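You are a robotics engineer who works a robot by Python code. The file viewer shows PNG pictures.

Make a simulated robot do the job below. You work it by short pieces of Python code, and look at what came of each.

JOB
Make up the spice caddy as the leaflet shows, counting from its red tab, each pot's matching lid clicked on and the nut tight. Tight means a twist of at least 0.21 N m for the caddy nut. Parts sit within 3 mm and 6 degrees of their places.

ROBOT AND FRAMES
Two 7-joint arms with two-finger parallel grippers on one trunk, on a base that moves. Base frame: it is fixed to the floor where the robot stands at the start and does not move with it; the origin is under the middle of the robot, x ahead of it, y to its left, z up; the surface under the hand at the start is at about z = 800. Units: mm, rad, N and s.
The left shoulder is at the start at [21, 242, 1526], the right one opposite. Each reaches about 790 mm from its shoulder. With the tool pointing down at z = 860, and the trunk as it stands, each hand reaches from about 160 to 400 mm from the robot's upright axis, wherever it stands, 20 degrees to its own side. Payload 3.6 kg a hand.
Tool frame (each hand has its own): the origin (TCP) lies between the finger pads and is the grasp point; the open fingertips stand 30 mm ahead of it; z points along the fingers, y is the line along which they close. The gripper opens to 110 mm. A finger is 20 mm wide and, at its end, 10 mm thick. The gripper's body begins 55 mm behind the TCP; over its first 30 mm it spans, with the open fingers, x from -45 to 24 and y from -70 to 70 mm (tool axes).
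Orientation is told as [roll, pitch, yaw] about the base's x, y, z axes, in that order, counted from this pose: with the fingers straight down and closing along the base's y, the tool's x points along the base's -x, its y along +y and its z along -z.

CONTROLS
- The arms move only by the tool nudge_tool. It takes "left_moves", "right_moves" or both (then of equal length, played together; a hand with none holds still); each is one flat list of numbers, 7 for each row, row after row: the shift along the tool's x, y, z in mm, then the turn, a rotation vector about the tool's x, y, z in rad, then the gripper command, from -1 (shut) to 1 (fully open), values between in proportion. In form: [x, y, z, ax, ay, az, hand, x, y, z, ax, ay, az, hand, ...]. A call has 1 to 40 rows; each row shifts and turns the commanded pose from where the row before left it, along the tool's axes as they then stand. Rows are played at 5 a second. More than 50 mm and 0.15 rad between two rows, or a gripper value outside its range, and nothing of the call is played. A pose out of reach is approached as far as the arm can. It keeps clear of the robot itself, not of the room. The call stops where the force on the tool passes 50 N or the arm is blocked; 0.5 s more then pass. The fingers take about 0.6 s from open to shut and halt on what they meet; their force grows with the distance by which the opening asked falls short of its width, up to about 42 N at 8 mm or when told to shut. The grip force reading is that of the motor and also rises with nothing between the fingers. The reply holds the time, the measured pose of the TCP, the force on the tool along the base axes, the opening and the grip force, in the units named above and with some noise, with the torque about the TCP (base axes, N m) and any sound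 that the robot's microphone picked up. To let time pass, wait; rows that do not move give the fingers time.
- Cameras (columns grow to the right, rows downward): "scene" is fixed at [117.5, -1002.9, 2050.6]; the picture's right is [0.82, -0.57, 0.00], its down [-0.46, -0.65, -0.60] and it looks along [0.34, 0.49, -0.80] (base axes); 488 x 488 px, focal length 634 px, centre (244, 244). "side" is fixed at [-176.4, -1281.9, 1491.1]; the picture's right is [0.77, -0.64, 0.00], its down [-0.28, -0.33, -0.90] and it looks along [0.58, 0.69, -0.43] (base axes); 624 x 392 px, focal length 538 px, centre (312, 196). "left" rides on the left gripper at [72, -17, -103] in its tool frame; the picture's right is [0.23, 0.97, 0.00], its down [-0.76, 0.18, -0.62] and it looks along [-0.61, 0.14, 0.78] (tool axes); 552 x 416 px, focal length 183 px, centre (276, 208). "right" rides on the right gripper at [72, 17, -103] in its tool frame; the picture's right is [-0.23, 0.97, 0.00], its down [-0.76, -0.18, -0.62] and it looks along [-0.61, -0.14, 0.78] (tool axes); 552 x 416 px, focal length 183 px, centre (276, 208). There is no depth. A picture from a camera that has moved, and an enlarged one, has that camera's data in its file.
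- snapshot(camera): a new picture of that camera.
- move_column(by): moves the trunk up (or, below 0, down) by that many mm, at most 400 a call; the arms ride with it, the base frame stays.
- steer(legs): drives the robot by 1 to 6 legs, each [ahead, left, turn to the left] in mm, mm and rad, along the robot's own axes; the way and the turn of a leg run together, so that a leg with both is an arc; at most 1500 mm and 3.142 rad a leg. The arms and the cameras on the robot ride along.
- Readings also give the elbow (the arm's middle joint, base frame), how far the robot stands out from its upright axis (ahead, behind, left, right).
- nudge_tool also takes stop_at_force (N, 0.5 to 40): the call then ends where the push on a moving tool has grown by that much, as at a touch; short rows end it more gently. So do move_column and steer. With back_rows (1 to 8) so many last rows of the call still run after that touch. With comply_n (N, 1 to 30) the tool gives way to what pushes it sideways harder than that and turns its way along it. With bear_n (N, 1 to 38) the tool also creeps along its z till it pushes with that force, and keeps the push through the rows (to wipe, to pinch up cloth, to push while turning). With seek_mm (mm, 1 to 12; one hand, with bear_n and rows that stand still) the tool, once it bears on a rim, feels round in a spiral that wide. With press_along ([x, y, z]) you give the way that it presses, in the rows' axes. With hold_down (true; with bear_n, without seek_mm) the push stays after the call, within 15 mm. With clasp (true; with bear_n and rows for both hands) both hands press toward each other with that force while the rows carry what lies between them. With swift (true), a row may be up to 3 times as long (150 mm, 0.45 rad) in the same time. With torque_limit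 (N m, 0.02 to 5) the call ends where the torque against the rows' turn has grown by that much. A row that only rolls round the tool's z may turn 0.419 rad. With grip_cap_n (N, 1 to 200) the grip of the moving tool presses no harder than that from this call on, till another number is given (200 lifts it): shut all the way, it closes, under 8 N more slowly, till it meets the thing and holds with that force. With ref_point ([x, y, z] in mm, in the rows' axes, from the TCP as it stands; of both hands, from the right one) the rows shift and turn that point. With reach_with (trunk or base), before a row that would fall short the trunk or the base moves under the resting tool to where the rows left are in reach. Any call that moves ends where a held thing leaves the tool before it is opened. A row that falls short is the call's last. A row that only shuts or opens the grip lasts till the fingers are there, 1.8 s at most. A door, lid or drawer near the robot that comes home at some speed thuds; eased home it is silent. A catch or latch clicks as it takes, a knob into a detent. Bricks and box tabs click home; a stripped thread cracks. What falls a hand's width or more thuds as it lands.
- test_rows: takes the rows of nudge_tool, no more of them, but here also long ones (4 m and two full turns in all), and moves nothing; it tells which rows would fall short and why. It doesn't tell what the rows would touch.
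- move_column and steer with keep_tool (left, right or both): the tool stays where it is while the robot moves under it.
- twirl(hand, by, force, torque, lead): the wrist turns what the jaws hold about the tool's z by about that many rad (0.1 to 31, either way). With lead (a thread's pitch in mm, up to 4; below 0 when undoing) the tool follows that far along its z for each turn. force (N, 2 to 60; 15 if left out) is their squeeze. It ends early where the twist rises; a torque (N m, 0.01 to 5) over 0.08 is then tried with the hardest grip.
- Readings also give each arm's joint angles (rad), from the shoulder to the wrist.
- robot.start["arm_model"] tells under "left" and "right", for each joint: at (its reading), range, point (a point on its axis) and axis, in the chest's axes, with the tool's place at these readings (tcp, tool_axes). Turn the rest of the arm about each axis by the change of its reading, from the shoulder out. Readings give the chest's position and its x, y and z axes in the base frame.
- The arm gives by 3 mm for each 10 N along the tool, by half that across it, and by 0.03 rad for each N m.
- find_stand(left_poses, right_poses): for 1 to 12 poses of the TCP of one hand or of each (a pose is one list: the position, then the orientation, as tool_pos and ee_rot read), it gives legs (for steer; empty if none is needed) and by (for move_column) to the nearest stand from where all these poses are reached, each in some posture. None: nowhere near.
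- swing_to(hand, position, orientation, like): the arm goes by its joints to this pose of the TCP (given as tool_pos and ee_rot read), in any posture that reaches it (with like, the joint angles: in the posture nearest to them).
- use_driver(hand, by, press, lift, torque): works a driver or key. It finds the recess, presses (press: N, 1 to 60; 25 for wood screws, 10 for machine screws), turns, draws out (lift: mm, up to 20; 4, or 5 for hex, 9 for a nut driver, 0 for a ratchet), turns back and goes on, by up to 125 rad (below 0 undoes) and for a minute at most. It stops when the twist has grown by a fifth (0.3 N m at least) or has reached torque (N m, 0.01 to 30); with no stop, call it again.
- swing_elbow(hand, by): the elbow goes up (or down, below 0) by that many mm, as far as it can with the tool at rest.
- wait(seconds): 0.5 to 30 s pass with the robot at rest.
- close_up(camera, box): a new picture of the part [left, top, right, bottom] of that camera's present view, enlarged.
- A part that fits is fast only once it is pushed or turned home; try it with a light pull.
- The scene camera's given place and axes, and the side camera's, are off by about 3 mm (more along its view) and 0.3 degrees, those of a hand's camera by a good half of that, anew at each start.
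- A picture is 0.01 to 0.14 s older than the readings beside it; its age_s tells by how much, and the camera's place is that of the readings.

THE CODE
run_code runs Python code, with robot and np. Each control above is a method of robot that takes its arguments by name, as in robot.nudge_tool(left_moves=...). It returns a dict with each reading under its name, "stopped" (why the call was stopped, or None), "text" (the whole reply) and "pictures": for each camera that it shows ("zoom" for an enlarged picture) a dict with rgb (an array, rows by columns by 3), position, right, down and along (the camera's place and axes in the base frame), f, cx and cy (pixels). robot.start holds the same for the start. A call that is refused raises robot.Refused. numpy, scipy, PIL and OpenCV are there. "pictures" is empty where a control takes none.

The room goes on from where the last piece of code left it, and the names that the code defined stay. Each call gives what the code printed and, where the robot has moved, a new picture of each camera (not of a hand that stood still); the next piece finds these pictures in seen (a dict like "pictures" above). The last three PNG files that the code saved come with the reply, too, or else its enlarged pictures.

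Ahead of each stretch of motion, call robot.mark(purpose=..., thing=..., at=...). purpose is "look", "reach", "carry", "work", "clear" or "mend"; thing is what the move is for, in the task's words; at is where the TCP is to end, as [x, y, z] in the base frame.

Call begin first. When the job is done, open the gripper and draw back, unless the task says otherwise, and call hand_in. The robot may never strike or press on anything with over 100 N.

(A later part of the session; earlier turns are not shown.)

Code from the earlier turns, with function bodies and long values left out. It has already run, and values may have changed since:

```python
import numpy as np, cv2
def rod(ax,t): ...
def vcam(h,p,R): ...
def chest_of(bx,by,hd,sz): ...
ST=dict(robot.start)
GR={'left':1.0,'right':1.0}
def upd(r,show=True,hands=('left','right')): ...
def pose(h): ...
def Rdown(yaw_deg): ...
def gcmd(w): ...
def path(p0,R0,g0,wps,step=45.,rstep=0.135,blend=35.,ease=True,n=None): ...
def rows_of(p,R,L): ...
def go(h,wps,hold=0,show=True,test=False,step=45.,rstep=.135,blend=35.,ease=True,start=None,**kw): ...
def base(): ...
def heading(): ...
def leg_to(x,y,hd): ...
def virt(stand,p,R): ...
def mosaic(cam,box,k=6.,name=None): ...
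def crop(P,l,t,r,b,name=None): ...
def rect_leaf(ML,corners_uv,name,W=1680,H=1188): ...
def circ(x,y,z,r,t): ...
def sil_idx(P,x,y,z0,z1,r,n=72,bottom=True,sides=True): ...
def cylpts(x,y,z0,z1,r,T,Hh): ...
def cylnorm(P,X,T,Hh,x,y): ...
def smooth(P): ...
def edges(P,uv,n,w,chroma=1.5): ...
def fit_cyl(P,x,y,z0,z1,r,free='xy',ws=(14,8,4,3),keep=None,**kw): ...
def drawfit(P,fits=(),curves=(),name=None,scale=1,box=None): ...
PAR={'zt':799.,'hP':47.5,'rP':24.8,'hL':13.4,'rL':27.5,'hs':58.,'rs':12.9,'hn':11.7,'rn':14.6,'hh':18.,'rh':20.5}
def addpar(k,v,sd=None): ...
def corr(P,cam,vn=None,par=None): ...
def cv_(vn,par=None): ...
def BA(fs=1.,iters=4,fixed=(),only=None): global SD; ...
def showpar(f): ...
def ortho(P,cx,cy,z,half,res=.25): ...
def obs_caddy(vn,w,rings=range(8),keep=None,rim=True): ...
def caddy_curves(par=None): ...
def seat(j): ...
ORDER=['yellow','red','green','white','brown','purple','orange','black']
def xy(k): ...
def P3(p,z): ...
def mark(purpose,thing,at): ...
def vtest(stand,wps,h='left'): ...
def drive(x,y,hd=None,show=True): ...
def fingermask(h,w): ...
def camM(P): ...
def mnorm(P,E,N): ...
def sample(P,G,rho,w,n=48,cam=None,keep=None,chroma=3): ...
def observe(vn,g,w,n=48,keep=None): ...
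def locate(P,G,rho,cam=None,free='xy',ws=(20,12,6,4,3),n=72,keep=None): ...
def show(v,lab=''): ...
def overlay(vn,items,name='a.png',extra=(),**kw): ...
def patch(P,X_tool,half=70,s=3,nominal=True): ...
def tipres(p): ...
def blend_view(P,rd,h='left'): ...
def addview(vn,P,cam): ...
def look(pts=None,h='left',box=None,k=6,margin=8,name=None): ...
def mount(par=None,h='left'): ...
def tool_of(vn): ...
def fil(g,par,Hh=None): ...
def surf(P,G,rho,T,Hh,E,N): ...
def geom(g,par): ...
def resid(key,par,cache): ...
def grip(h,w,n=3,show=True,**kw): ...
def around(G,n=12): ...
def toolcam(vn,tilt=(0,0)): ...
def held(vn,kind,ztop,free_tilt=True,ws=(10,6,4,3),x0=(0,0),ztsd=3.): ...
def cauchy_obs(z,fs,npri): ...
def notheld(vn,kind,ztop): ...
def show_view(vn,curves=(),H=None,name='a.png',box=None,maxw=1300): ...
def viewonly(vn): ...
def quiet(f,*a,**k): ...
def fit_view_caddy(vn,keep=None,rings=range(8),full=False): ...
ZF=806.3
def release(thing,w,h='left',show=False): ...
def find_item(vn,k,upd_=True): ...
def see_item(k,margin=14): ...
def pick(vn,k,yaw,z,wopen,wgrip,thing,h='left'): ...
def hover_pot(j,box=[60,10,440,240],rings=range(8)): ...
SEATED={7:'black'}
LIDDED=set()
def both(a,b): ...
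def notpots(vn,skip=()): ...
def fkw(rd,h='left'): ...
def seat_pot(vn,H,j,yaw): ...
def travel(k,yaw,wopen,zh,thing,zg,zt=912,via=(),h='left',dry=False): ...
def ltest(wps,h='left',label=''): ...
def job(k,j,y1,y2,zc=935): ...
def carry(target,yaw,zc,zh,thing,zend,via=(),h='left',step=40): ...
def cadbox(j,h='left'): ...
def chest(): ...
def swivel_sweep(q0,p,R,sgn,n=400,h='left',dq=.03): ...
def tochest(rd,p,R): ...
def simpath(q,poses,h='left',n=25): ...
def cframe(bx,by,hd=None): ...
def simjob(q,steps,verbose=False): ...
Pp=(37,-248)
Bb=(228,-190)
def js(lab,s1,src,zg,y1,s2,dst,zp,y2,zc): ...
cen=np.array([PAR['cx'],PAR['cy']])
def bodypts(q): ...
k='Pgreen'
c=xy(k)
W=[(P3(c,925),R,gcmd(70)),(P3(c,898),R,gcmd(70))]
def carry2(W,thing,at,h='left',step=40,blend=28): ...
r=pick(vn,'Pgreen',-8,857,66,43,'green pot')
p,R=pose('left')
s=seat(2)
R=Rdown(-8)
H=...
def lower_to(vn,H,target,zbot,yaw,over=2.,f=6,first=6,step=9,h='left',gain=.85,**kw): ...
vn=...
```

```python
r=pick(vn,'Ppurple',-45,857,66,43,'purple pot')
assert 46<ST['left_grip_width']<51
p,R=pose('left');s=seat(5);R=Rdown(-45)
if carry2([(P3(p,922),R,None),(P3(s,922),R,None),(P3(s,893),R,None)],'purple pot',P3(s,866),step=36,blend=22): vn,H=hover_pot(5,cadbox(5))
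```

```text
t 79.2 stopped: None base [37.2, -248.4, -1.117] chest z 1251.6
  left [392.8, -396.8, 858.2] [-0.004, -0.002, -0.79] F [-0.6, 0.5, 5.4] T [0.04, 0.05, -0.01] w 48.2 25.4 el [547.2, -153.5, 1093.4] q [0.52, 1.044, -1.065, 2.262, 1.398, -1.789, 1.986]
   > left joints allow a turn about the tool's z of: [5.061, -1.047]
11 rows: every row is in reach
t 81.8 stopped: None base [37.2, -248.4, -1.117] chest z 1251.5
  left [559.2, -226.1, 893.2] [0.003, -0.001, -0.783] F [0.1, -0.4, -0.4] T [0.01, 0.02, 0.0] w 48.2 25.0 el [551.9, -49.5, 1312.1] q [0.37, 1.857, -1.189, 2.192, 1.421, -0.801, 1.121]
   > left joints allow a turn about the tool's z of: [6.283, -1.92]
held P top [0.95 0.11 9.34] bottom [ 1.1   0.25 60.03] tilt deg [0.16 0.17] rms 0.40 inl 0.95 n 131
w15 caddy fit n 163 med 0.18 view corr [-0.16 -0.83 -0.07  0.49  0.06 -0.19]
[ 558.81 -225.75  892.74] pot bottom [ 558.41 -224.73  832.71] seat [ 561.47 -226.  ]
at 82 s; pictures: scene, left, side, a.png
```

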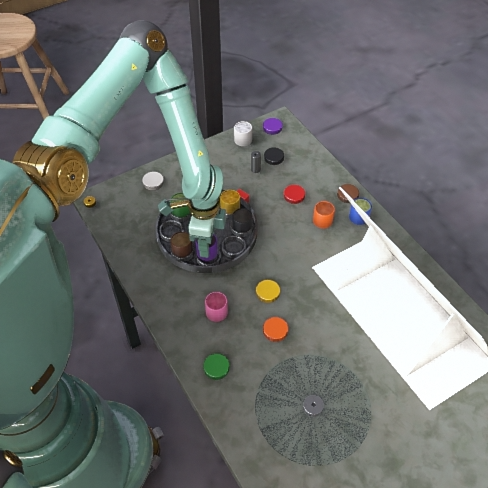

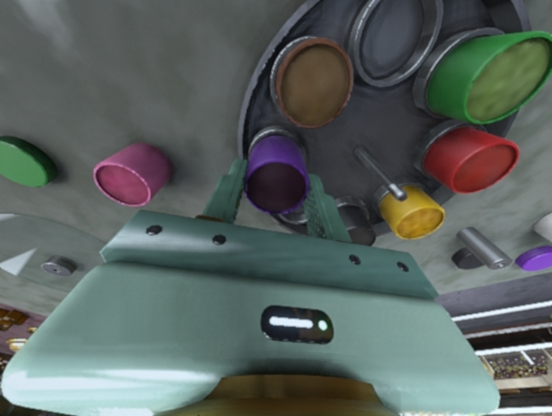

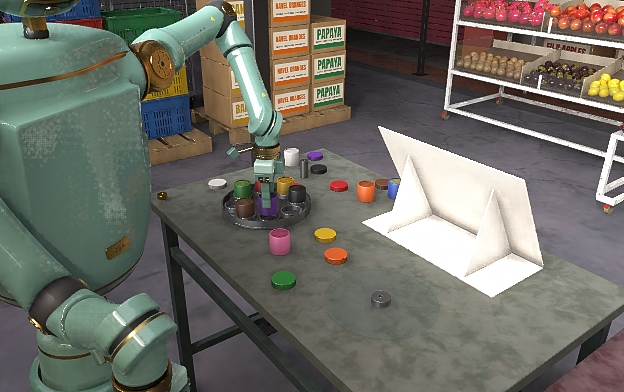

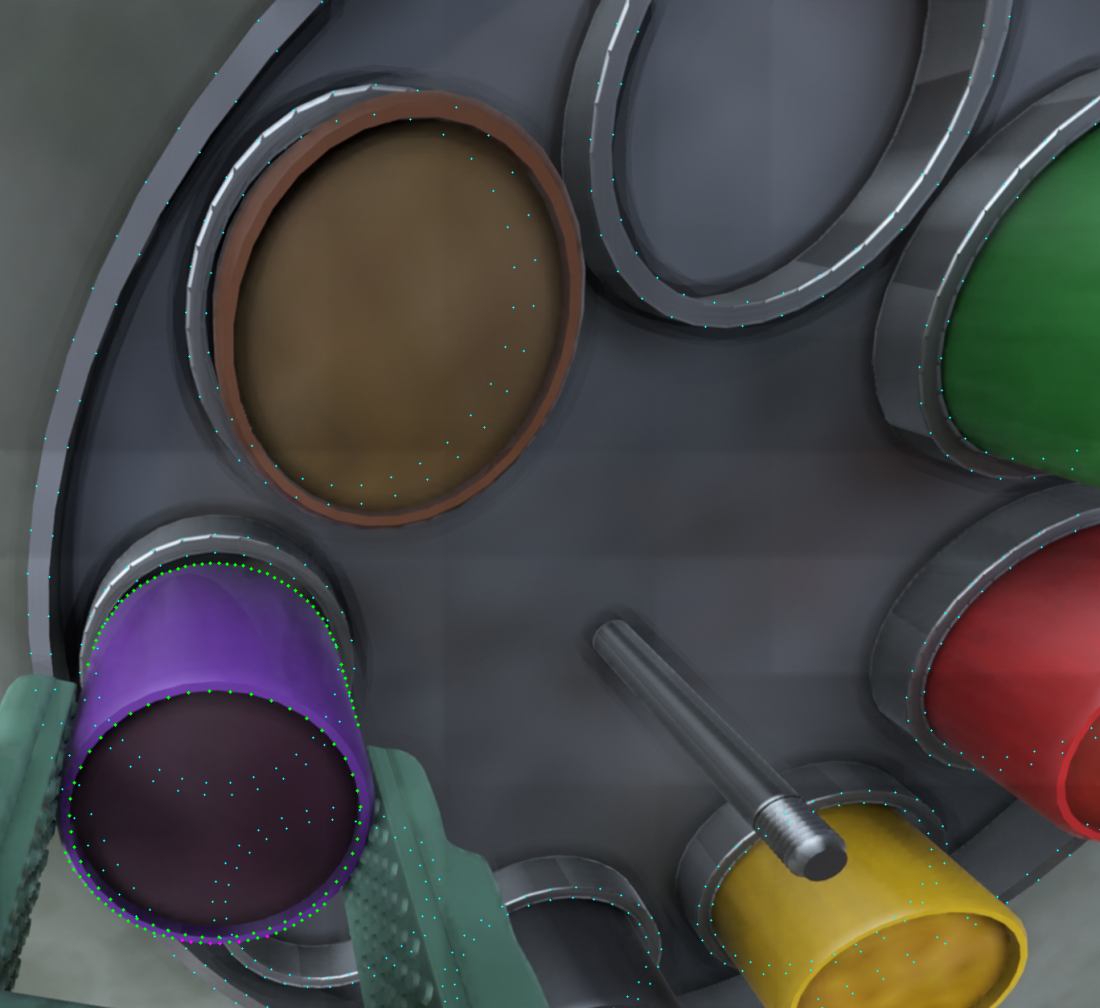

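```python
if seat_pot(vn,H,5,-45): release('purple pot',60)
Mm=(125,-160);Pq=(35,-170)
def rest_steps(Mm,Pq,Bb):
    st=js('Porange',Mm,xy('Porange'),858,-30,Mm,seat(6),866,0,925)+js('Pwhite',Mm,xy('Pwhite'),858,-100,Pq,seat(3),866,-110,930)
    for c_,s1,s2,y in(('white',Pq,Pq,-110),('yellow',Pq,Pq,-75),('orange',Pq,Pq,0),('green',Pq,Pq,0),('brown',Bb,Pq,-75),('purple',Bb,Mm,-40),('black',Mm,Mm,-105),('red',Mm,Mm,-40)):
        st+=js('L'+c_,s1,xy('L'+c_),831,y,s2,seat(ORDER.index(c_)),880,y,912)
    return st+js('sleeve',Mm,xy('sleeve'),862,-60,Mm,cen,872,-60,965)+js('cover',Pp,xy('hub'),834,-60,Pp,cen,900,-60,945)+js('nut',Pp,xy('nut'),831,-60,Pp,cen,915,-60,940)
print(simjob(ST['left_joint angles'],rest_steps(Mm,Pq,Bb),True))
```

```text
correction [ 2.86 -1.17] end z 866.3269525077403
t 83.7 stopped: stopped in row 5 (left hand): the force on the tool changed by as much as was asked; the commanded pose now lies on the row's line, as far along as the tool got base [37.2, -248.4, -1.117] chest z 1251.5
  left [561.4, -227.3, 866.4] [0.0, -0.002, -0.787] F [-1.0, 1.2, 2.5] T [0.03, 0.0, 0.01] w 48.2 24.4 el [559.5, -55.9, 1291.6] q [0.353, 1.78, -1.206, 2.122, 1.367, -0.78, 1.122]
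   > left joints allow a turn about the tool's z of: [4.189, -1.92]
   > stopped in row 5 (left hand): the force on the tool changed by as much as was asked; the commanded pose now lies on the row's line, as far along as the tool got
pot bottom [ 560.89 -226.43  806.37] seat [ 561.47 -226.  ]
Porange over [ 0.86  1.13 -0.81  1.    1.81 -1.69  0.87] [ 664.  -86. 1155.] 
Porange grip [ 0.82  1.03 -0.81  0.85  1.73 -1.56  0.75] [ 656. -106. 1131.] 
Porange lift [ 0.87  1.15 -0.8   1.03  1.83 -1.73  0.9 ] [ 666.  -83. 1161.] 
Porange carry [ 0.51  1.61 -0.95  2.2   1.64 -1.32  2.16] [ 655.   21. 1248.] 
Porange set [ 0.45  1.49 -1.02  2.08  1.48 -1.24  2.14] [ 657.    9. 1210.] 
Porange up [ 0.5   1.58 -0.97  2.18  1.6  -1.3   2.15] [ 656.   18. 1239.] 
Pwhite over [ 0.88  1.78 -1.78  1.05  2.62 -1.02 -1.4 ] [ 633.   64. 1272.] 
Pwhite grip [ 0.86  1.62 -1.96  0.9   2.83 -0.92 -1.57] [ 647.   38. 1234.] 
Pwhite lift [ 0.89  1.82 -1.73  1.08  2.58 -1.06 -1.35] [ 627.   71. 1282.] 
Pwhite carry [ 0.5   2.04 -1.38  2.36  1.37 -0.72 -0.05] [ 519.   55. 1360.] 
Pwhite set [ 0.5   1.84 -1.49  2.22  1.15 -0.7   0.09] [ 544.   44. 1303.] 
Pwhite up [ 0.5   1.98 -1.41  2.32  1.3  -0.72 -0.  ] [ 528.   53. 1343.] 
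Lwhite over [ 0.67  2.17 -1.92  1.96  2.07 -0.35 -1.35] [ 481.   94. 1374.] 
Lwhite grip [ 0.7   1.9  -2.08  1.79  2.02 -0.14 -1.34] [ 524.   74. 1305.] 
Lwhite lift [ 0.67  2.17 -1.93  1.96  2.07 -0.35 -1.35] [ 481.   94. 1374.] 
Lwhite carry [ 0.36  2.   -1.32  2.32  1.27 -0.66  0.03] [ 533.   40. 1352.] 
Lwhite set [ 0.37  1.89 -1.36  2.25  1.16 -0.66  0.1 ] [ 544.   37. 1321.] 
Lwhite up [ 0.36  2.04 -1.3   2.35  1.31 -0.65 -0.01] [ 527.   40. 1365.] 
Lyellow over [ 0.72  1.05 -0.74  1.57  1.75 -1.86  0.73] [ 563. -100. 1125.] 
Lyellow grip [ 0.63  0.93 -0.74  1.39  1.55 -1.66  0.56] [ 544. -112. 1088.] 
Lyellow lift [ 0.72  1.05 -0.73  1.57  1.75 -1.86  0.73] [ 563. -100. 1124.] 
Lyellow carry [ 0.2   1.85 -0.96  1.7   2.06 -0.83 -0.13] [ 556.   18. 1314.] 
Lyellow set [ 0.18  1.76 -0.96  1.64  1.99 -0.81 -0.11] [ 561.   16. 1286.] 
Lyellow up [ 0.21  1.88 -0.97  1.72  2.09 -0.85 -0.14] [ 553.   18. 1325.] 
Lorange over [ 0.83  0.72 -0.68  1.41  1.65 -2.09  2.19] [ 529. -188. 1084.] 
Lorange grip [ 0.75  0.63 -0.68  1.22  1.42 -1.84  1.97] [ 506. -195. 1055.] 
Lorange lift [ 0.83  0.72 -0.67  1.41  1.65 -2.1   2.19] [ 528. -188. 1083.] 
Lorange carry [-0.15  1.65 -0.33  1.88  1.79 -1.18  1.77] [ 569.    1. 1259.] 
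Lorange set [-0.13  1.48 -0.3   1.82  1.69 -1.28  1.78] [ 563.   11. 1209.] 
Lorange up [-0.14  1.72 -0.35  1.9   1.83 -1.14  1.76] [ 570.   -3. 1279.] 
Lgreen over [ 0.76  0.61 -0.82  1.8   1.72 -2.28  2.76] [ 500. -200. 1052.] 
Lgreen grip [ 0.61  0.52 -0.78  1.63  1.4  -2.04  2.49] [ 469. -188. 1017.] 
Lgreen lift [ 0.75  0.6  -0.81  1.8   1.72 -2.29  2.76] [ 499. -200. 1050.] 
Lgreen carry [-0.23  2.15 -1.07  2.13  1.54 -0.11  1.47] [ 550.  -42. 1389.] 
Lgreen set [-0.14  2.01 -1.1   2.06  1.33 -0.23  1.67] [ 557.  -14. 1354.] 
Lgreen up [-0.17  2.18 -1.11  2.15  1.74 -0.14  1.28] [ 542.  -38. 1400.] 
Lbrown over [ 0.49  1.18 -0.37  1.09  1.77 -1.76  0.04] [ 758.  -71. 1143.] 
Lbrown grip [ 0.53  1.01 -0.4   0.85  1.59 -1.58 -0.16] [ 745. -103. 1104.] 
Lbrown lift [ 0.49  1.18 -0.36  1.09  1.77 -1.76  0.04] [ 757.  -71. 1143.] 
Lbrown carry [-0.17  1.97 -0.7   2.32  1.29 -0.7   0.88] [ 562.  -23. 1346.] 
Lbrown set [-0.22  1.84 -0.67  2.26  1.23 -0.78  0.91] [ 569.  -11. 1305.] 
Lbrown up [-0.15  2.03 -0.71  2.35  1.32 -0.67  0.86] [ 557.  -27. 1362.] 
Lpurple over [ 0.62  1.77 -1.7   1.02  2.84 -0.96 -0.53] [ 739.   27. 1279.] 
Lpurple grip [ 1.39  1.62 -2.55  0.92  2.84 -0.82 -0.59] [ 747.   15. 1228.] FAIL
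Lpurple lift [ 1.34  1.83 -2.08  1.02  2.47 -1.12 -0.31] [ 720.   58. 1256.] 
Lpurple carry [ 0.97  1.56 -1.52  2.39  1.45 -1.37  1.74] [ 657.   15. 1231.] 
Lpurple set [ 0.92  1.5  -1.56  2.32  1.35 -1.29  1.74] [ 660.    3. 1216.] 
Lpurple up [ 0.99  1.58 -1.5   2.41  1.5  -1.4   1.74] [ 656.   19. 1236.] 
Lblack over [ 1.1   1.62 -1.69  0.99  2.34 -1.21 -1.14] [ 652.   29. 1240.] 
Lblack grip [ 0.91  1.39 -1.8   0.71  2.62 -1.03 -1.39] [ 662.  -17. 1188.] 
Lblack lift [ 1.12  1.62 -1.7   0.99  2.34 -1.21 -1.14] [ 652.   29. 1240.] 
Lblack carry [ 1.07  1.7  -1.56  2.05  1.68 -1.2   0.03] [ 643.   47. 1258.] 
Lblack set [ 1.03  1.64 -1.61  1.99  1.6  -1.1   0.02] [ 650.   34. 1246.] 
Lblack up [ 1.08  1.72 -1.54  2.07  1.71 -1.24  0.03] [ 640.   52. 1262.] 
Lred over [ 1.12  1.5  -1.49  1.25  2.05 -1.31  0.51] [ 664.   -4. 1226.] 
Lred grip [ 0.98  1.34 -1.55  1.05  2.08 -1.09  0.35] [ 667.  -39. 1187.] 
Lred lift [ 1.12  1.5  -1.5   1.25  2.05 -1.31  0.51] [ 664.   -4. 1226.] 
Lred carry [ 0.97  2.03 -1.75  2.22  1.51 -0.88  0.93] [ 589.  110. 1318.] 
Lred set [ 0.98  1.94 -1.84  2.15  1.4  -0.8   0.98] [ 605.   98. 1299.] 
Lred up [ 0.97  2.06 -1.72  2.24  1.55 -0.91  0.92] [ 583.  115. 1325.] 
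sleeve over [ 1.1   1.81 -1.71  1.43  2.13 -1.07 -0.12] [ 627.   73. 1272.] 
sleeve grip [ 1.07  1.69 -1.83  1.33  2.16 -0.9  -0.22] [ 642.   50. 1250.] 
sleeve lift [ 1.12  1.9  -1.57  1.51  2.15 -1.25 -0.04] [ 612.   91. 1289.] 
sleeve carry [ 0.98  1.96 -1.48  2.44  1.62 -1.21  0.97] [ 605.   94. 1311.] 
sleeve set [ 0.91  1.73 -1.7   2.26  1.27 -0.99  1.07] [ 638.   56. 1263.] 
sleeve up [ 0.95  1.85 -1.61  2.36  1.43 -1.1   1.02] [ 623.   76. 1288.] 
cover over [ 1.3   0.48 -1.35  0.96  1.8  -1.71  1.05] [ 506. -379. 1153.] 
cover grip [ 1.2   0.35 -1.35  0.68  1.68 -1.5   0.83] [ 471. -397. 1120.] 
cover lift [ 1.34  0.52 -1.34  1.02  1.86 -1.79  1.11] [ 515. -375. 1168.] 
cover carry [ 0.97  2.09 -1.63  2.1   1.78 -0.96  0.34] [ 491.   28. 1332.] 
cover set [ 0.97  1.98 -1.74  2.03  1.65 -0.84  0.37] [ 511.   14. 1310.] 
cover up [ 0.97  2.09 -1.63  2.1   1.78 -0.96  0.34] [ 491.   28. 1332.] 
nut over [ 1.    2.55 -2.55  2.11  1.67 -0.18 -0.71] [ 354.   85. 1386.] 
nut grip [ 1.32  2.55 -2.55  1.96  1.52 -0.52 -0.44] [ 340.  113. 1313.] FAIL
nut lift [ 0.86  2.55 -2.5   2.15  2.2  -0.13 -1.23] [ 365.   66. 1414.] 
nut carry [-0.27  2.26 -1.04  2.1   2.74 -0.14 -0.71] [ 543. -143. 1413.] 
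nut set [-0.36  2.2  -0.99  2.06  2.72 -0.09 -0.72] [ 556. -147. 1390.] 
nut up [-0.21  2.31 -1.08  2.12  2.76 -0.19 -0.71] [ 531. -140. 1430.] 
(array([-0.21,  2.31, -1.08,  2.12,  2.76, -0.19, -0.71]), (np.float64(-0.13637792269180274), 'nut grip j2'), np.float64(1017.3346198961129))
at 85 s; pictures: scene, left, side
```

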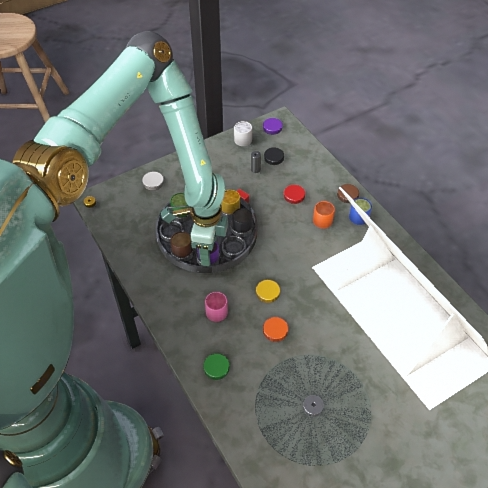

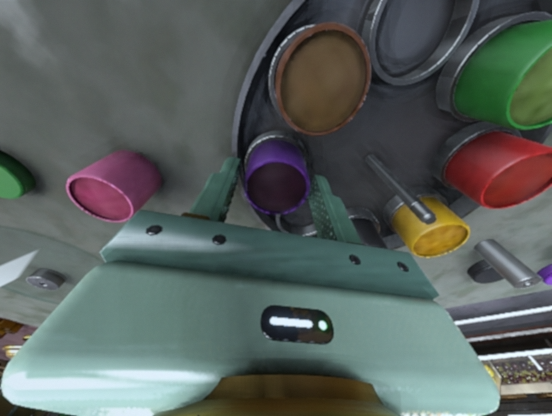

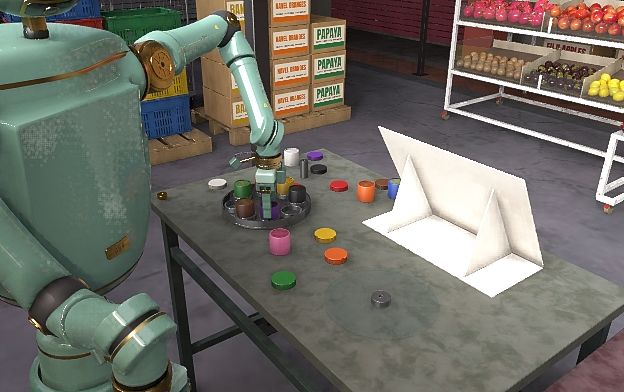

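```python
Mm=(130,-128)
k='Porange';c=xy(k);p,Rp=pose('left');mark('reach','orange pot',P3(c,858))
go('left',[(P3(p,905),Rp,GR['left']),(P3(p+[45,-35,0],935),Rp,gcmd(66))],blend=15,show=False)
drive(*Mm)
R=Rdown(-35);W=[(P3(c,925),R,gcmd(70)),(P3(c,898),R,gcmd(70))]
r=go('left',W,test=True);assert 'every row' in r['text']
go('left',W,blend=18,step=40)
vn,ok=see_item(k)
ltest([(P3(c,857),-35),(P3(c,925),-35),(P3(seat(6),925),0),(P3(seat(6),866),0),(P3(seat(6),930),0),(P3(xy('Pwhite'),912),-90),(P3(xy('Pwhite'),857),-90)])
```

```text
t 87.6 stopped: None base [130.9, -129.4, -1.116] chest z 1251.7
  left [699.3, -141.7, 935.6] [-0.002, -0.002, -0.788] F [0.6, -0.2, 0.3] T [0.0, -0.03, -0.01] w 64.9 0.0 el [643.7, 70.4, 1317.3] q [0.389, 1.868, -0.988, 2.066, 1.778, -0.981, 0.913]
7 rows: every row is in reach
t 90.2 stopped: None base [130.7, -129.6, -1.116] chest z 1251.7
  left [866.1, -288.0, 900.0] [0.001, 0.001, -0.614] F [-0.1, -1.4, -1.0] T [-0.02, 0.01, -0.01] w 69.4 0.0 el [663.5, -85.1, 1130.6] q [0.852, 1.002, -0.665, 0.925, 1.689, -1.765, 0.801]
   > left joints allow a turn about the tool's z of: [3.665, -2.094]
Porange model [ 865.91 -287.17] 865.31 -287.09 z 798.25..848.93 r 24.89 rms 0.22 inl 0.99 n 96
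  tool [ 866.48 -287.7   898.92] part [ 865.84 -287.19] in tool [ 0.83 -0.07 50.03] zt 798.21
 every row is in reach
at 90 s; pictures: scene, right, left, side, a.png
```

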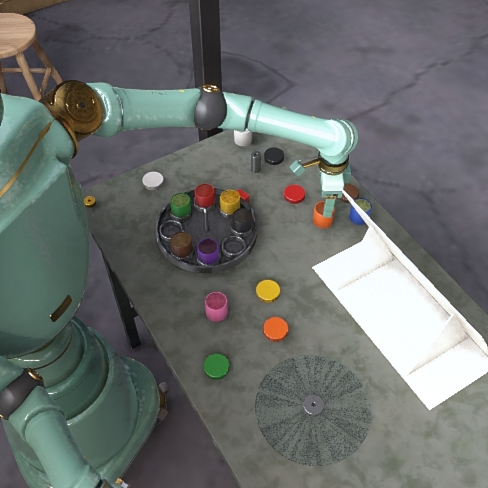

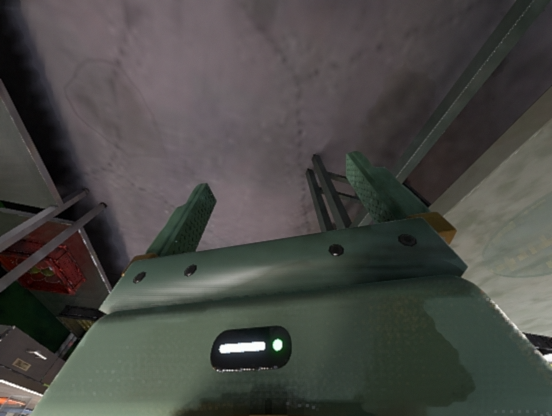

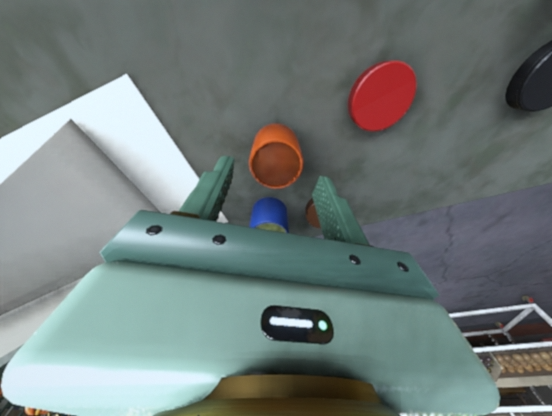

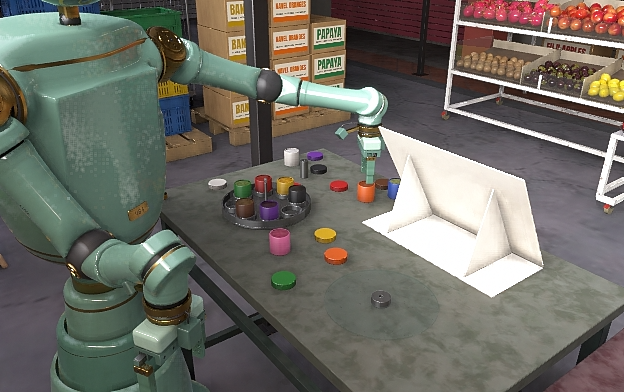

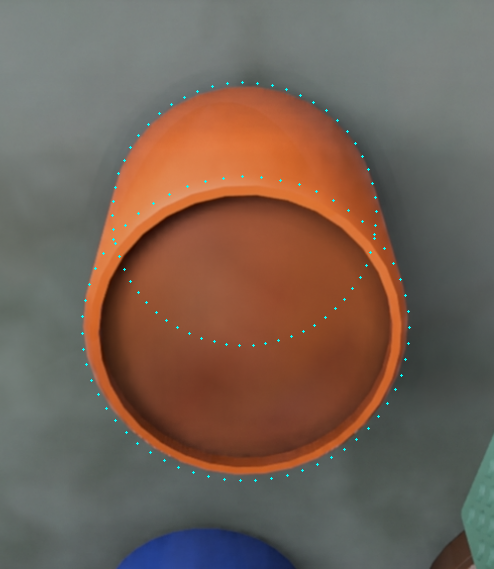

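```python
r=pick(vn,'Porange',-35,857,66,43,'orange pot')
assert 46<ST['left_grip_width']<51
p,R0_=pose('left');s=seat(6);R=Rdown(0)
if carry2([(P3(p,890),R0_,None),(P3(p+[-50,18,0],926),None,None),(P3(s,926),R,None),(P3(s,893),R,None)],'orange pot',P3(s,866),step=38,blend=22): vn,H=hover_pot(6,cadbox(6))
```

```text
t 92.4 stopped: None base [130.7, -129.6, -1.116] chest z 1251.7
  left [866.4, -286.8, 856.4] [-0.005, 0.003, -0.607] F [-0.5, 0.4, 1.5] T [0.04, 0.0, 0.02] w 48.4 25.1 el [652.9, -106.1, 1113.6] q [0.838, 0.925, -0.665, 0.777, 1.616, -1.644, 0.677]
   > left joints allow a turn about the tool's z of: [3.665, -2.269]
10 rows: every row is in reach
t 94.8 stopped: None base [130.7, -129.6, -1.116] chest z 1251.7
  left [626.4, -233.7, 892.4] [-0.001, 0.002, -0.004] F [0.4, 1.6, -0.8] T [0.0, 0.0, 0.0] w 48.4 25.1 el [661.3, 31.1, 1195.2] q [0.36, 1.428, -0.778, 2.115, 1.585, -1.445, 2.217]
   > left joints allow a turn about the tool's z of: [5.236, -0.698]
held P top [-0.43  0.01  7.36] bottom [-0.55  0.24 58.04] tilt deg [ 0.26 -0.14] rms 0.38 inl 0.96 n 128
w17 caddy fit n 150 med 0.18 view corr [-0.52  0.15 -0.57 -0.2   0.21  0.11]
[ 626.35 -234.89  892.36] pot bottom [ 626.81 -234.65  834.32] seat [ 628.24 -234.51]
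at 95 s; pictures: scene, left, side, a.png
```

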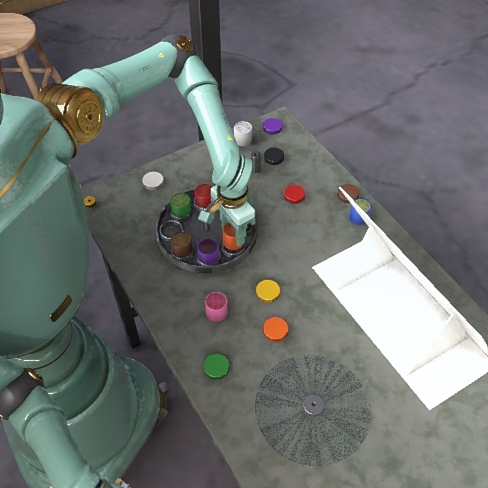

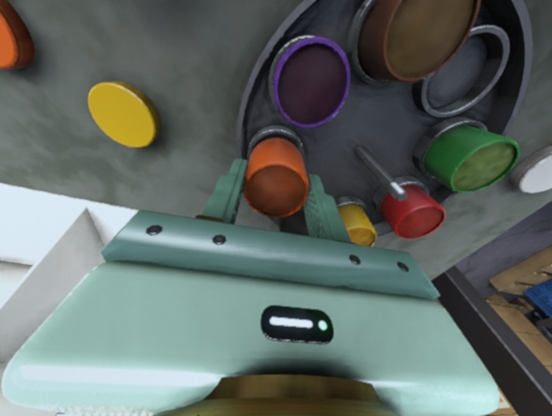

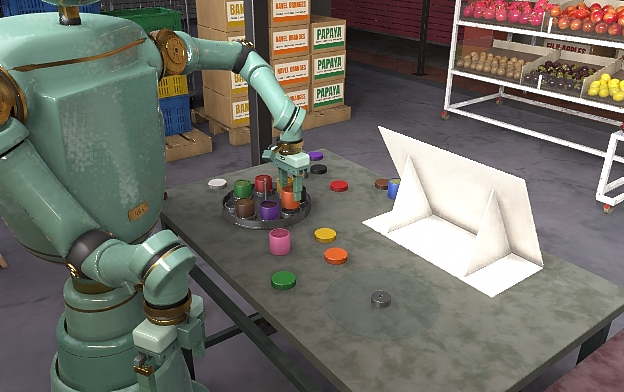

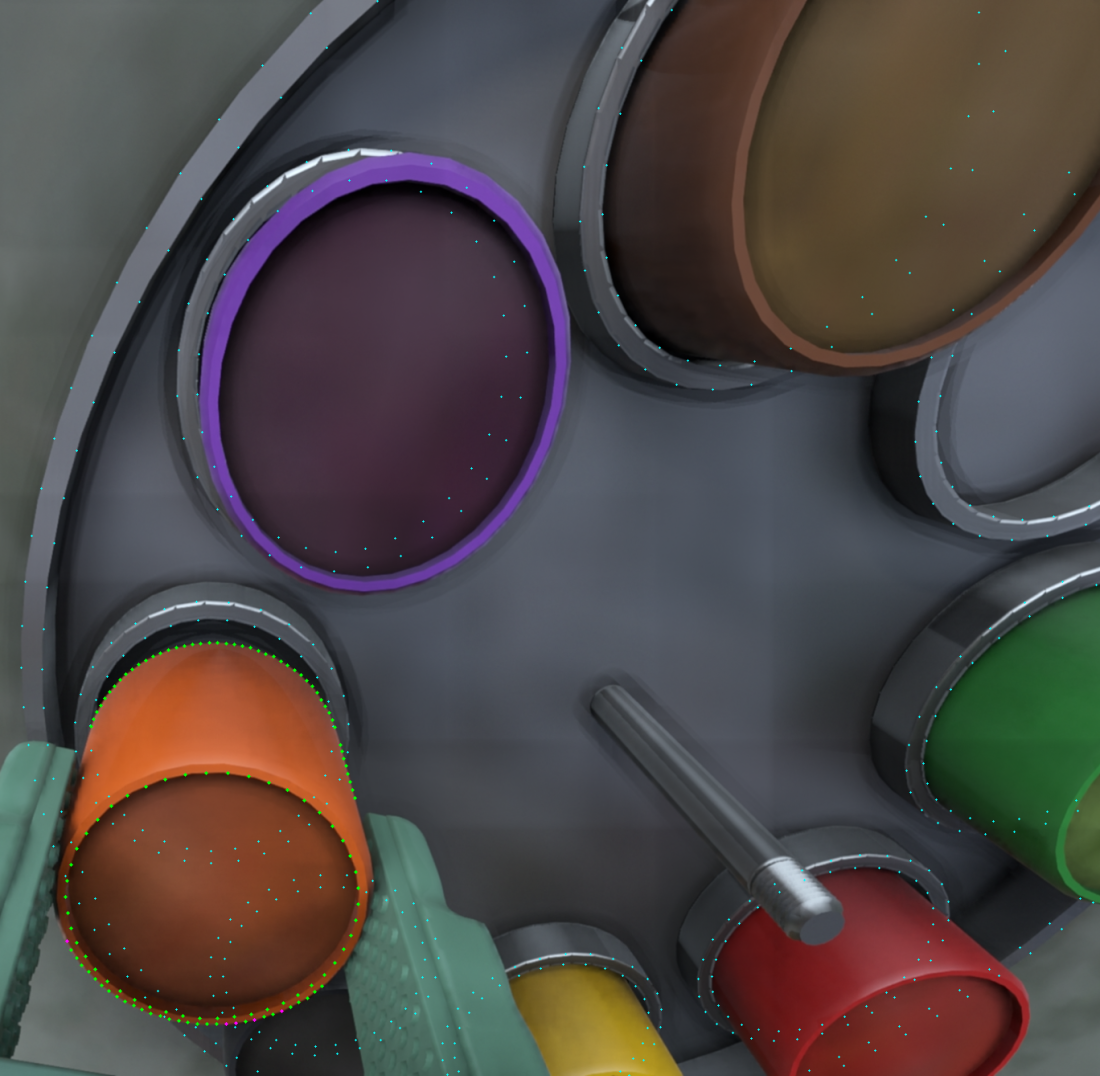

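```python
if seat_pot(vn,H,6,0):
    release('orange pot',60)
    vn,ok=travel('Pwhite',-90,70,898,'white pot',858,zt=914)
```

```text
correction [1.06 0.08] end z 864.3363530563223
t 96.8 stopped: stopped in row 5 (left hand): the force on the tool changed by as much as was asked; the commanded pose now lies on the row's line, as far along as the tool got base [130.7, -129.6, -1.116] chest z 1251.7
  left [627.8, -235.2, 865.5] [-0.006, -0.005, 0.005] F [-0.4, 0.1, 0.1] T [-0.02, -0.01, 0.0] w 48.4 25.1 el [661.5, 30.1, 1176.1] q [0.328, 1.375, -0.801, 2.058, 1.503, -1.4, 2.199]
   > left joints allow a turn about the tool's z of: [5.061, -0.698]
   > stopped in row 5 (left hand): the force on the tool changed by as much as was asked; the commanded pose now lies on the row's line, as far along as the tool got
pot bottom [ 628.64 -235.3   807.47] seat [ 628.24 -234.51]
15 rows: every row is in reach
t 101.4 stopped: None base [130.7, -129.6, -1.116] chest z 1251.7
  left [868.2, 67.0, 900.7] [-0.002, 0.005, -1.576] F [0.0, 0.4, -0.2] T [-0.01, 0.02, 0.0] w 70.5 0.1 el [642.0, 80.2, 1272.8] q [0.703, 1.756, -1.613, 1.117, 2.567, -0.962, -1.148]
   > left joints allow a turn about the tool's z of: [1.92, -4.189]
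Pwhite model [866.94  68.47] 866.31 67.71 z 798.30..848.98 r 24.89 rms 0.49 inl 0.80 n 96
  tool [869.39  67.03 900.45] part [866.81  68.41] in tool [ 1.07 -2.53 51.41] zt 798.39
at 101 s; pictures: scene, left, side, a.png
```

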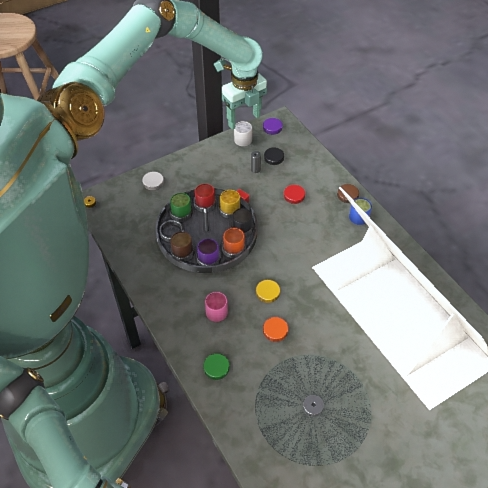

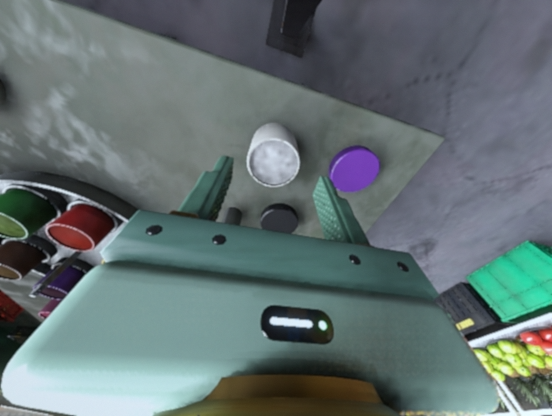

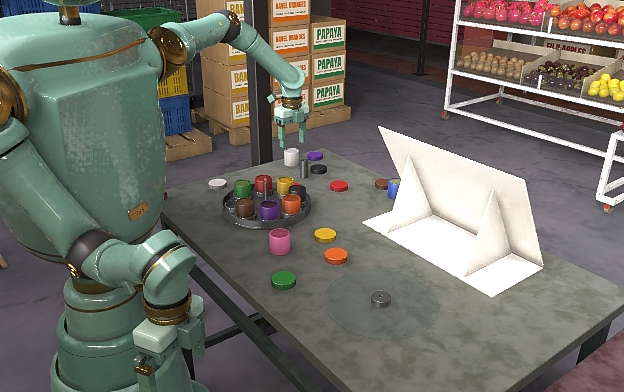

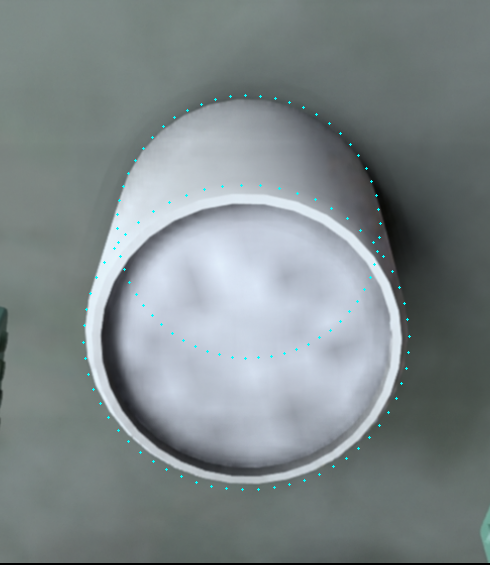

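```python
r=pick(vn,'Pwhite',-90,857,66,43,'white pot')
assert 46<ST['left_grip_width']<51
s=seat(3);p,Rp=pose('left');Pq=(30,-150)
mark('carry','white pot',P3(s,866))
go('left',[(P3(p,895),Rp,None),(P3(p+[-45,-12,0],930),Rp,None)],step=35,blend=20,show=False)
drive(*Pq)
R=Rdown(-108)
if carry2([(P3(s,930),R,None),(P3(s,893),R,None)],'white pot',P3(s,866),step=38,blend=18): vn,H=hover_pot(3,cadbox(3))
```

```text
t 103.7 stopped: None base [130.7, -129.6, -1.116] chest z 1251.7
  left [866.7, 67.4, 856.5] [-0.002, 0.001, -1.571] F [-1.0, -0.8, 1.8] T [-0.01, 0.0, 0.01] w 48.3 24.9 el [651.5, 64.4, 1242.6] q [0.689, 1.642, -1.709, 1.014, 2.672, -0.88, -1.255]
   > left joints allow a turn about the tool's z of: [1.745, -4.189]
t 106.6 stopped: None base [26.4, -148.5, -1.117] chest z 1251.7
  left [717.7, 33.5, 932.4] [0.0, 0.001, -1.569] F [-0.3, -0.5, -0.2] T [-0.02, 0.0, 0.01] w 48.3 25.0 el [521.9, 83.0, 1325.3] q [0.642, 1.95, -1.552, 1.475, 2.421, -0.843, -0.997]
9 rows: every row is in reach
t 108.8 stopped: None base [26.8, -148.5, -1.117] chest z 1251.1
  left [529.4, -104.8, 891.0] [-0.002, -0.005, -1.882] F [0.2, -0.2, 0.0] T [0.01, 0.01, -0.01] w 48.3 25.0 el [537.9, 46.4, 1327.9] q [0.305, 1.909, -1.239, 2.257, 1.271, -0.684, 0.091]
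   > left joints allow a turn about the tool's z of: [5.585, -2.967]
held P top [ 1.01 -0.35  7.53] bottom [ 0.92 -0.29 58.19] tilt deg [ 0.07 -0.1 ] rms 0.51 inl 0.94 n 129
w19 caddy fit n 123 med 0.18 view corr [-0.48 -0.34 -0.33  0.06 -0.24  0.04]
[ 529.08 -104.8   890.83] pot bottom [ 528.86 -104.09  832.64] seat [ 528.81 -105.83]
at 109 s; pictures: scene, right, left, side, a.png
```

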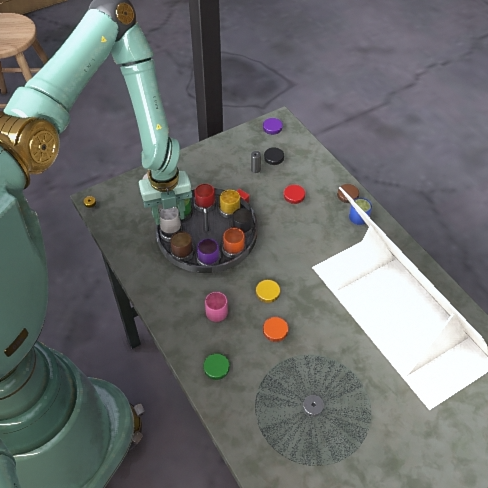

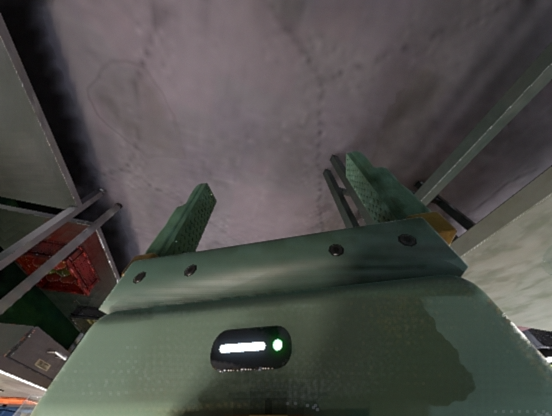

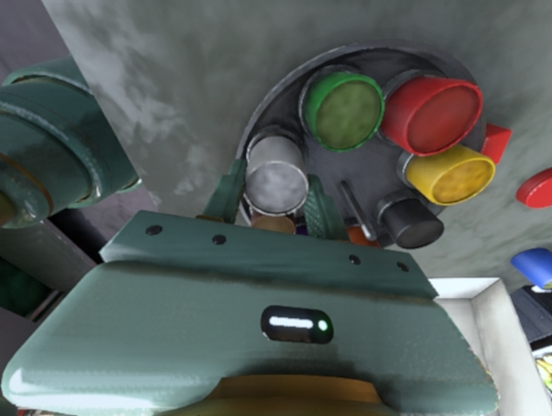

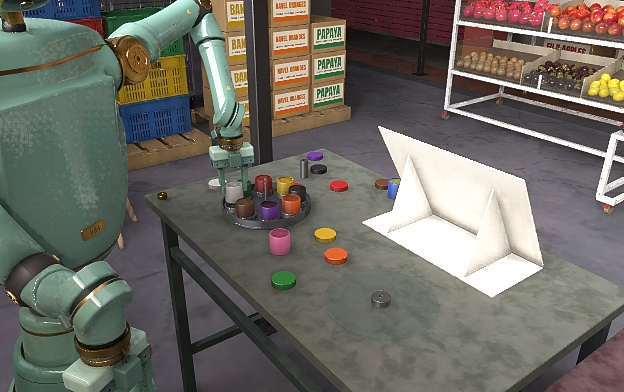

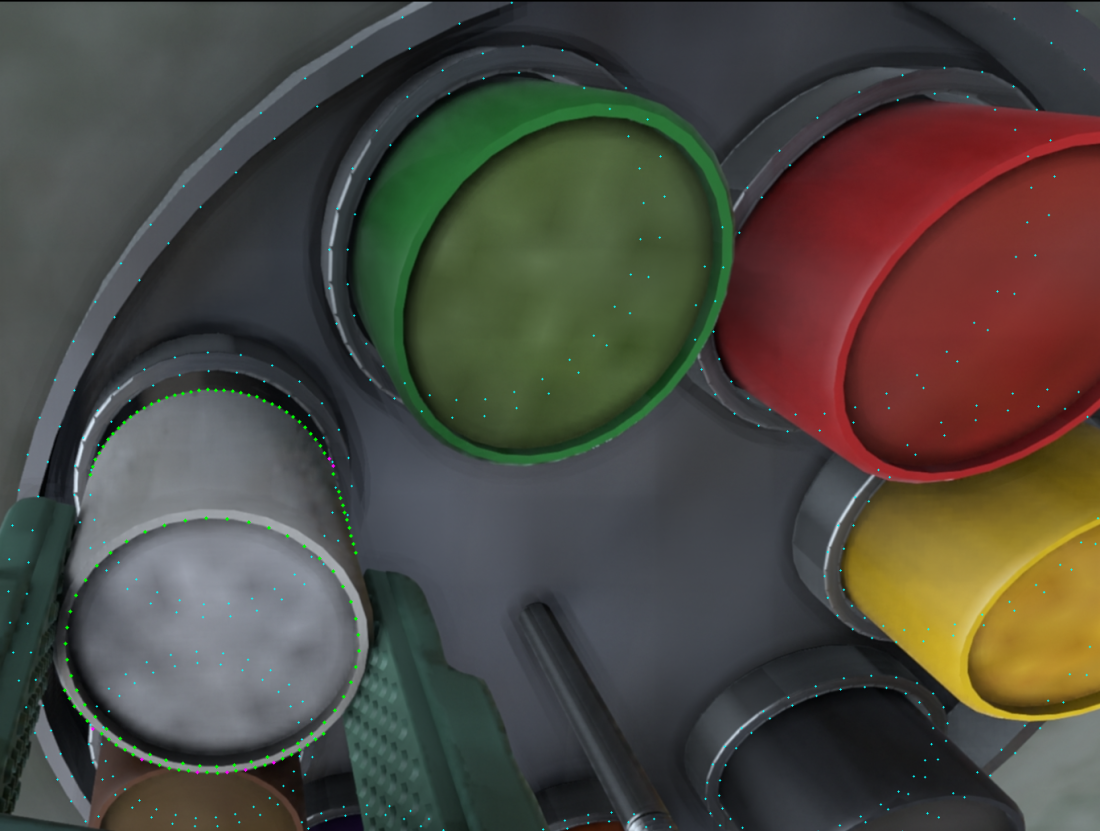

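```python
if seat_pot(vn,H,3,-108):
    release('white pot',60)
    vn,ok=travel('Lwhite',-108,74,862,'white lid',831,zt=906)
print(SEATED)
```

```text
correction [-0.23 -1.84] end z 864.4872770598581
t 110.8 stopped: stopped in row 5 (left hand): the force on the tool changed by as much as was asked; the commanded pose now lies on the row's line, as far along as the tool got base [26.8, -148.5, -1.117] chest z 1251.1
  left [529.6, -107.1, 864.9] [0.001, 0.005, -1.884] F [0.4, -0.7, 0.5] T [0.0, 0.0, -0.01] w 48.3 24.9 el [545.9, 43.4, 1301.4] q [0.293, 1.822, -1.253, 2.203, 1.196, -0.707, 0.15]
   > left joints allow a turn about the tool's z of: [5.585, -2.793]
   > stopped in row 5 (left hand): the force on the tool changed by as much as was asked; the commanded pose now lies on the row's line, as far along as the tool got
pot bottom [ 529.75 -105.88  806.72] seat [ 528.81 -105.83]
8 rows: every row is in reach
t 113.4 stopped: None base [26.8, -148.5, -1.117] chest z 1249.2
  left [575.8, 73.4, 863.5] [-0.004, 0.003, -1.878] F [0.3, 0.4, 1.1] T [-0.02, 0.01, -0.03] w 74.2 0.0 el [519.1, 81.9, 1334.5] q [0.49, 1.981, -1.852, 1.89, 2.032, -0.175, -1.251]
   > left joints allow a turn about the tool's z of: [2.094, -5.061]
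Lwhite model [578.58  73.04] 578.46 73.56 z 798.36..812.18 r 27.62 rms 0.74 inl 0.69 n 78
  tool [576.03  73.75 862.74] part [578.62  73.1 ] in tool [ 0.05  2.88 50.6 ] zt 798.32
{7: 'black', 4: 'brown', 0: 'yellow', 1: 'red', 2: 'green', 5: 'purple', 6: 'orange', 3: 'white'}
at 113 s; pictures: scene, left, side, a.png
```

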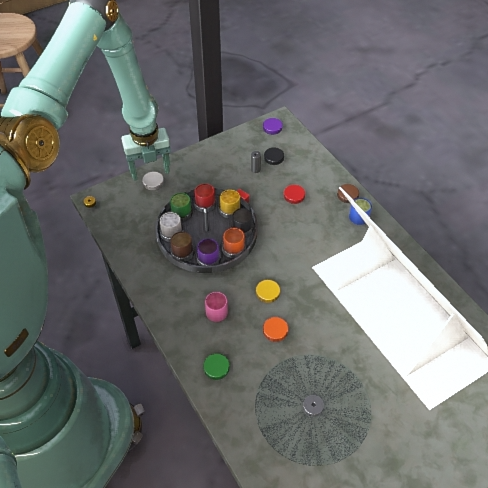

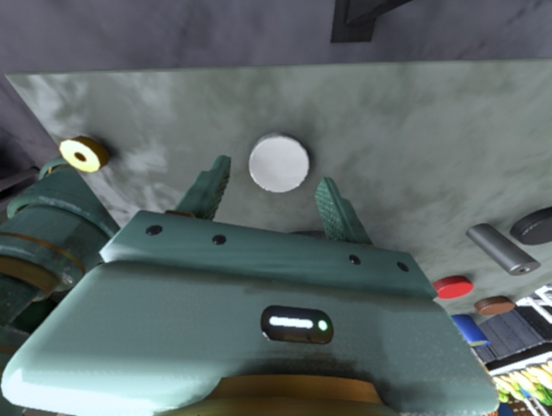

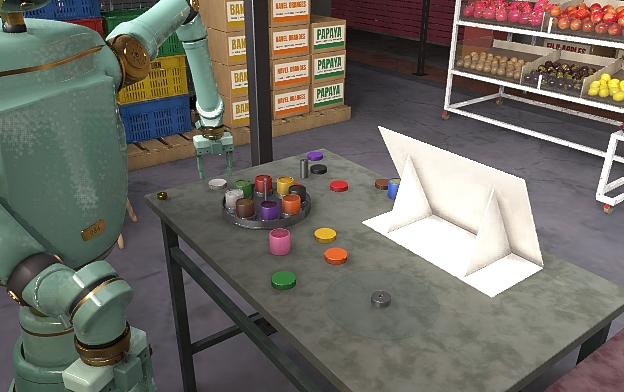

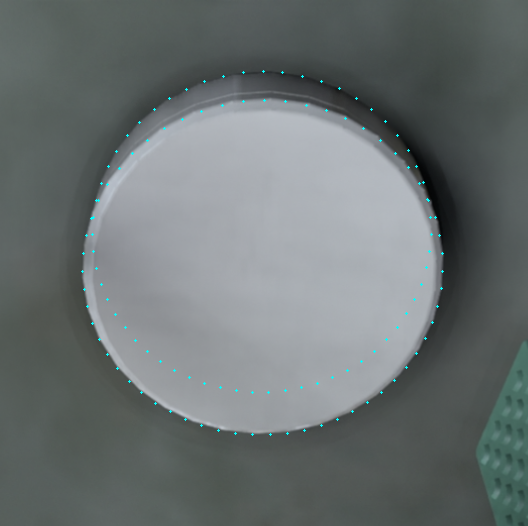

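```python
def pick_lid(vn,k,yaw,thing,z=831.,guard=False):
    c=xy(k);R=Rdown(yaw);p0,R0_=tool_of(vn);mark('reach',thing,P3(c,z));c=c-.15*(c-p0[:2])
    r=go('left',[(P3(c,z+(p0[2]-z)*.55),R,gcmd(70)),(P3(c,z),R,gcmd(68))],start=(p0,R0_),step=16,blend=6,show=guard,**({'stop_at_force':8} if guard else {}))
    r=grip('left',45)
    assert 51<ST['left_grip_width']<57
def hover_lid(j,ztop=-19):
    vn=look(box=cadbox(j));H=held(vn,'L',ztop);kp=both(notheld(vn,'L',ztop),notpots(vn));fit_view_caddy(vn,kp,full=True)
    Q=cv_(vn);nh=notheld(vn,'L',H['p'][2]);z=ZF+PAR['hP'];C=[]
    o=locate(Q,(*seat(j),z,z,PAR['riP']),0,'left',ws=(10,6,4,3),keep=nh,n=120);show(o,'mouth')
    for i in SEATED:
        if i not in LIDDED: C.append(circ(*seat(i),z,PAR['riP'],np.linspace(0,6.28,50)))
    p0,R0_=tool_of(vn);print(p0,'lid bottom',p0+R0_@H['bot'],'seat',seat(j));show_view(vn,caddy_curves()+C,H,maxw=1100);return vn,H,o
pick_lid(vn,'Lwhite',-108,'white lid',guard=True)
p,Rp=pose('left');s=seat(3);R=Rdown(-115)
if carry2([(P3(p,915),Rp,None),(P3(s,915),R,None),(P3(s,902),R,None)],'white lid',P3(s,880),step=36,blend=30): vn,H,o=hover_lid(3)
```

```text
t 115.1 stopped: None base [26.8, -148.5, -1.117] chest z 1249.1
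  left [577.8, 73.5, 830.9] [0.003, 0.0, -1.888] F [0.7, 0.9, 0.1] T [0.0, 0.01, -0.01] w 69.4 0.1 el [528.3, 73.5, 1307.3] q [0.508, 1.878, -1.901, 1.81, 2.012, -0.117, -1.255]
   > left joints allow a turn about the tool's z of: [2.094, -5.061]
t 116.3 stopped: None base [26.8, -148.5, -1.117] chest z 1249.1
  left [577.5, 73.8, 831.2] [0.003, 0.0, -1.888] F [-0.1, -0.3, 0.1] T [0.01, -0.04, 0.01] w 53.5 35.0 el [528.3, 73.5, 1307.3] q [0.51, 1.878, -1.901, 1.81, 2.012, -0.117, -1.257]
   > left joints allow a turn about the tool's z of: [2.094, -5.061]
9 rows: every row is in reach
t 118.6 stopped: None base [26.8, -148.4, -1.117] chest z 1251.8
  left [531.0, -105.6, 900.4] [0.002, 0.002, -2.009] F [0.1, -0.5, -0.7] T [0.0, 0.01, 0.03] w 53.5 35.2 el [539.0, 34.2, 1342.0] q [0.171, 1.958, -1.122, 2.276, 1.271, -0.639, -0.014]
   > left joints allow a turn about the tool's z of: [5.411, -2.967]
held L top [-0.02 -0.14 18.62] bottom [-0.06 -0.17 32.44] tilt deg [-0.12 -0.14] rms 0.29 inl 0.97 n 69
w21 caddy fit n 148 med 0.25 view corr [-0.2   0.41  0.04 -0.22  0.04 -0.3 ]
mouth none
[ 531.41 -105.83  901.01] lid bottom [ 531.32 -105.8   868.57] seat [ 528.88 -105.81]
at 119 s; pictures: scene, left, side, a.png
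```

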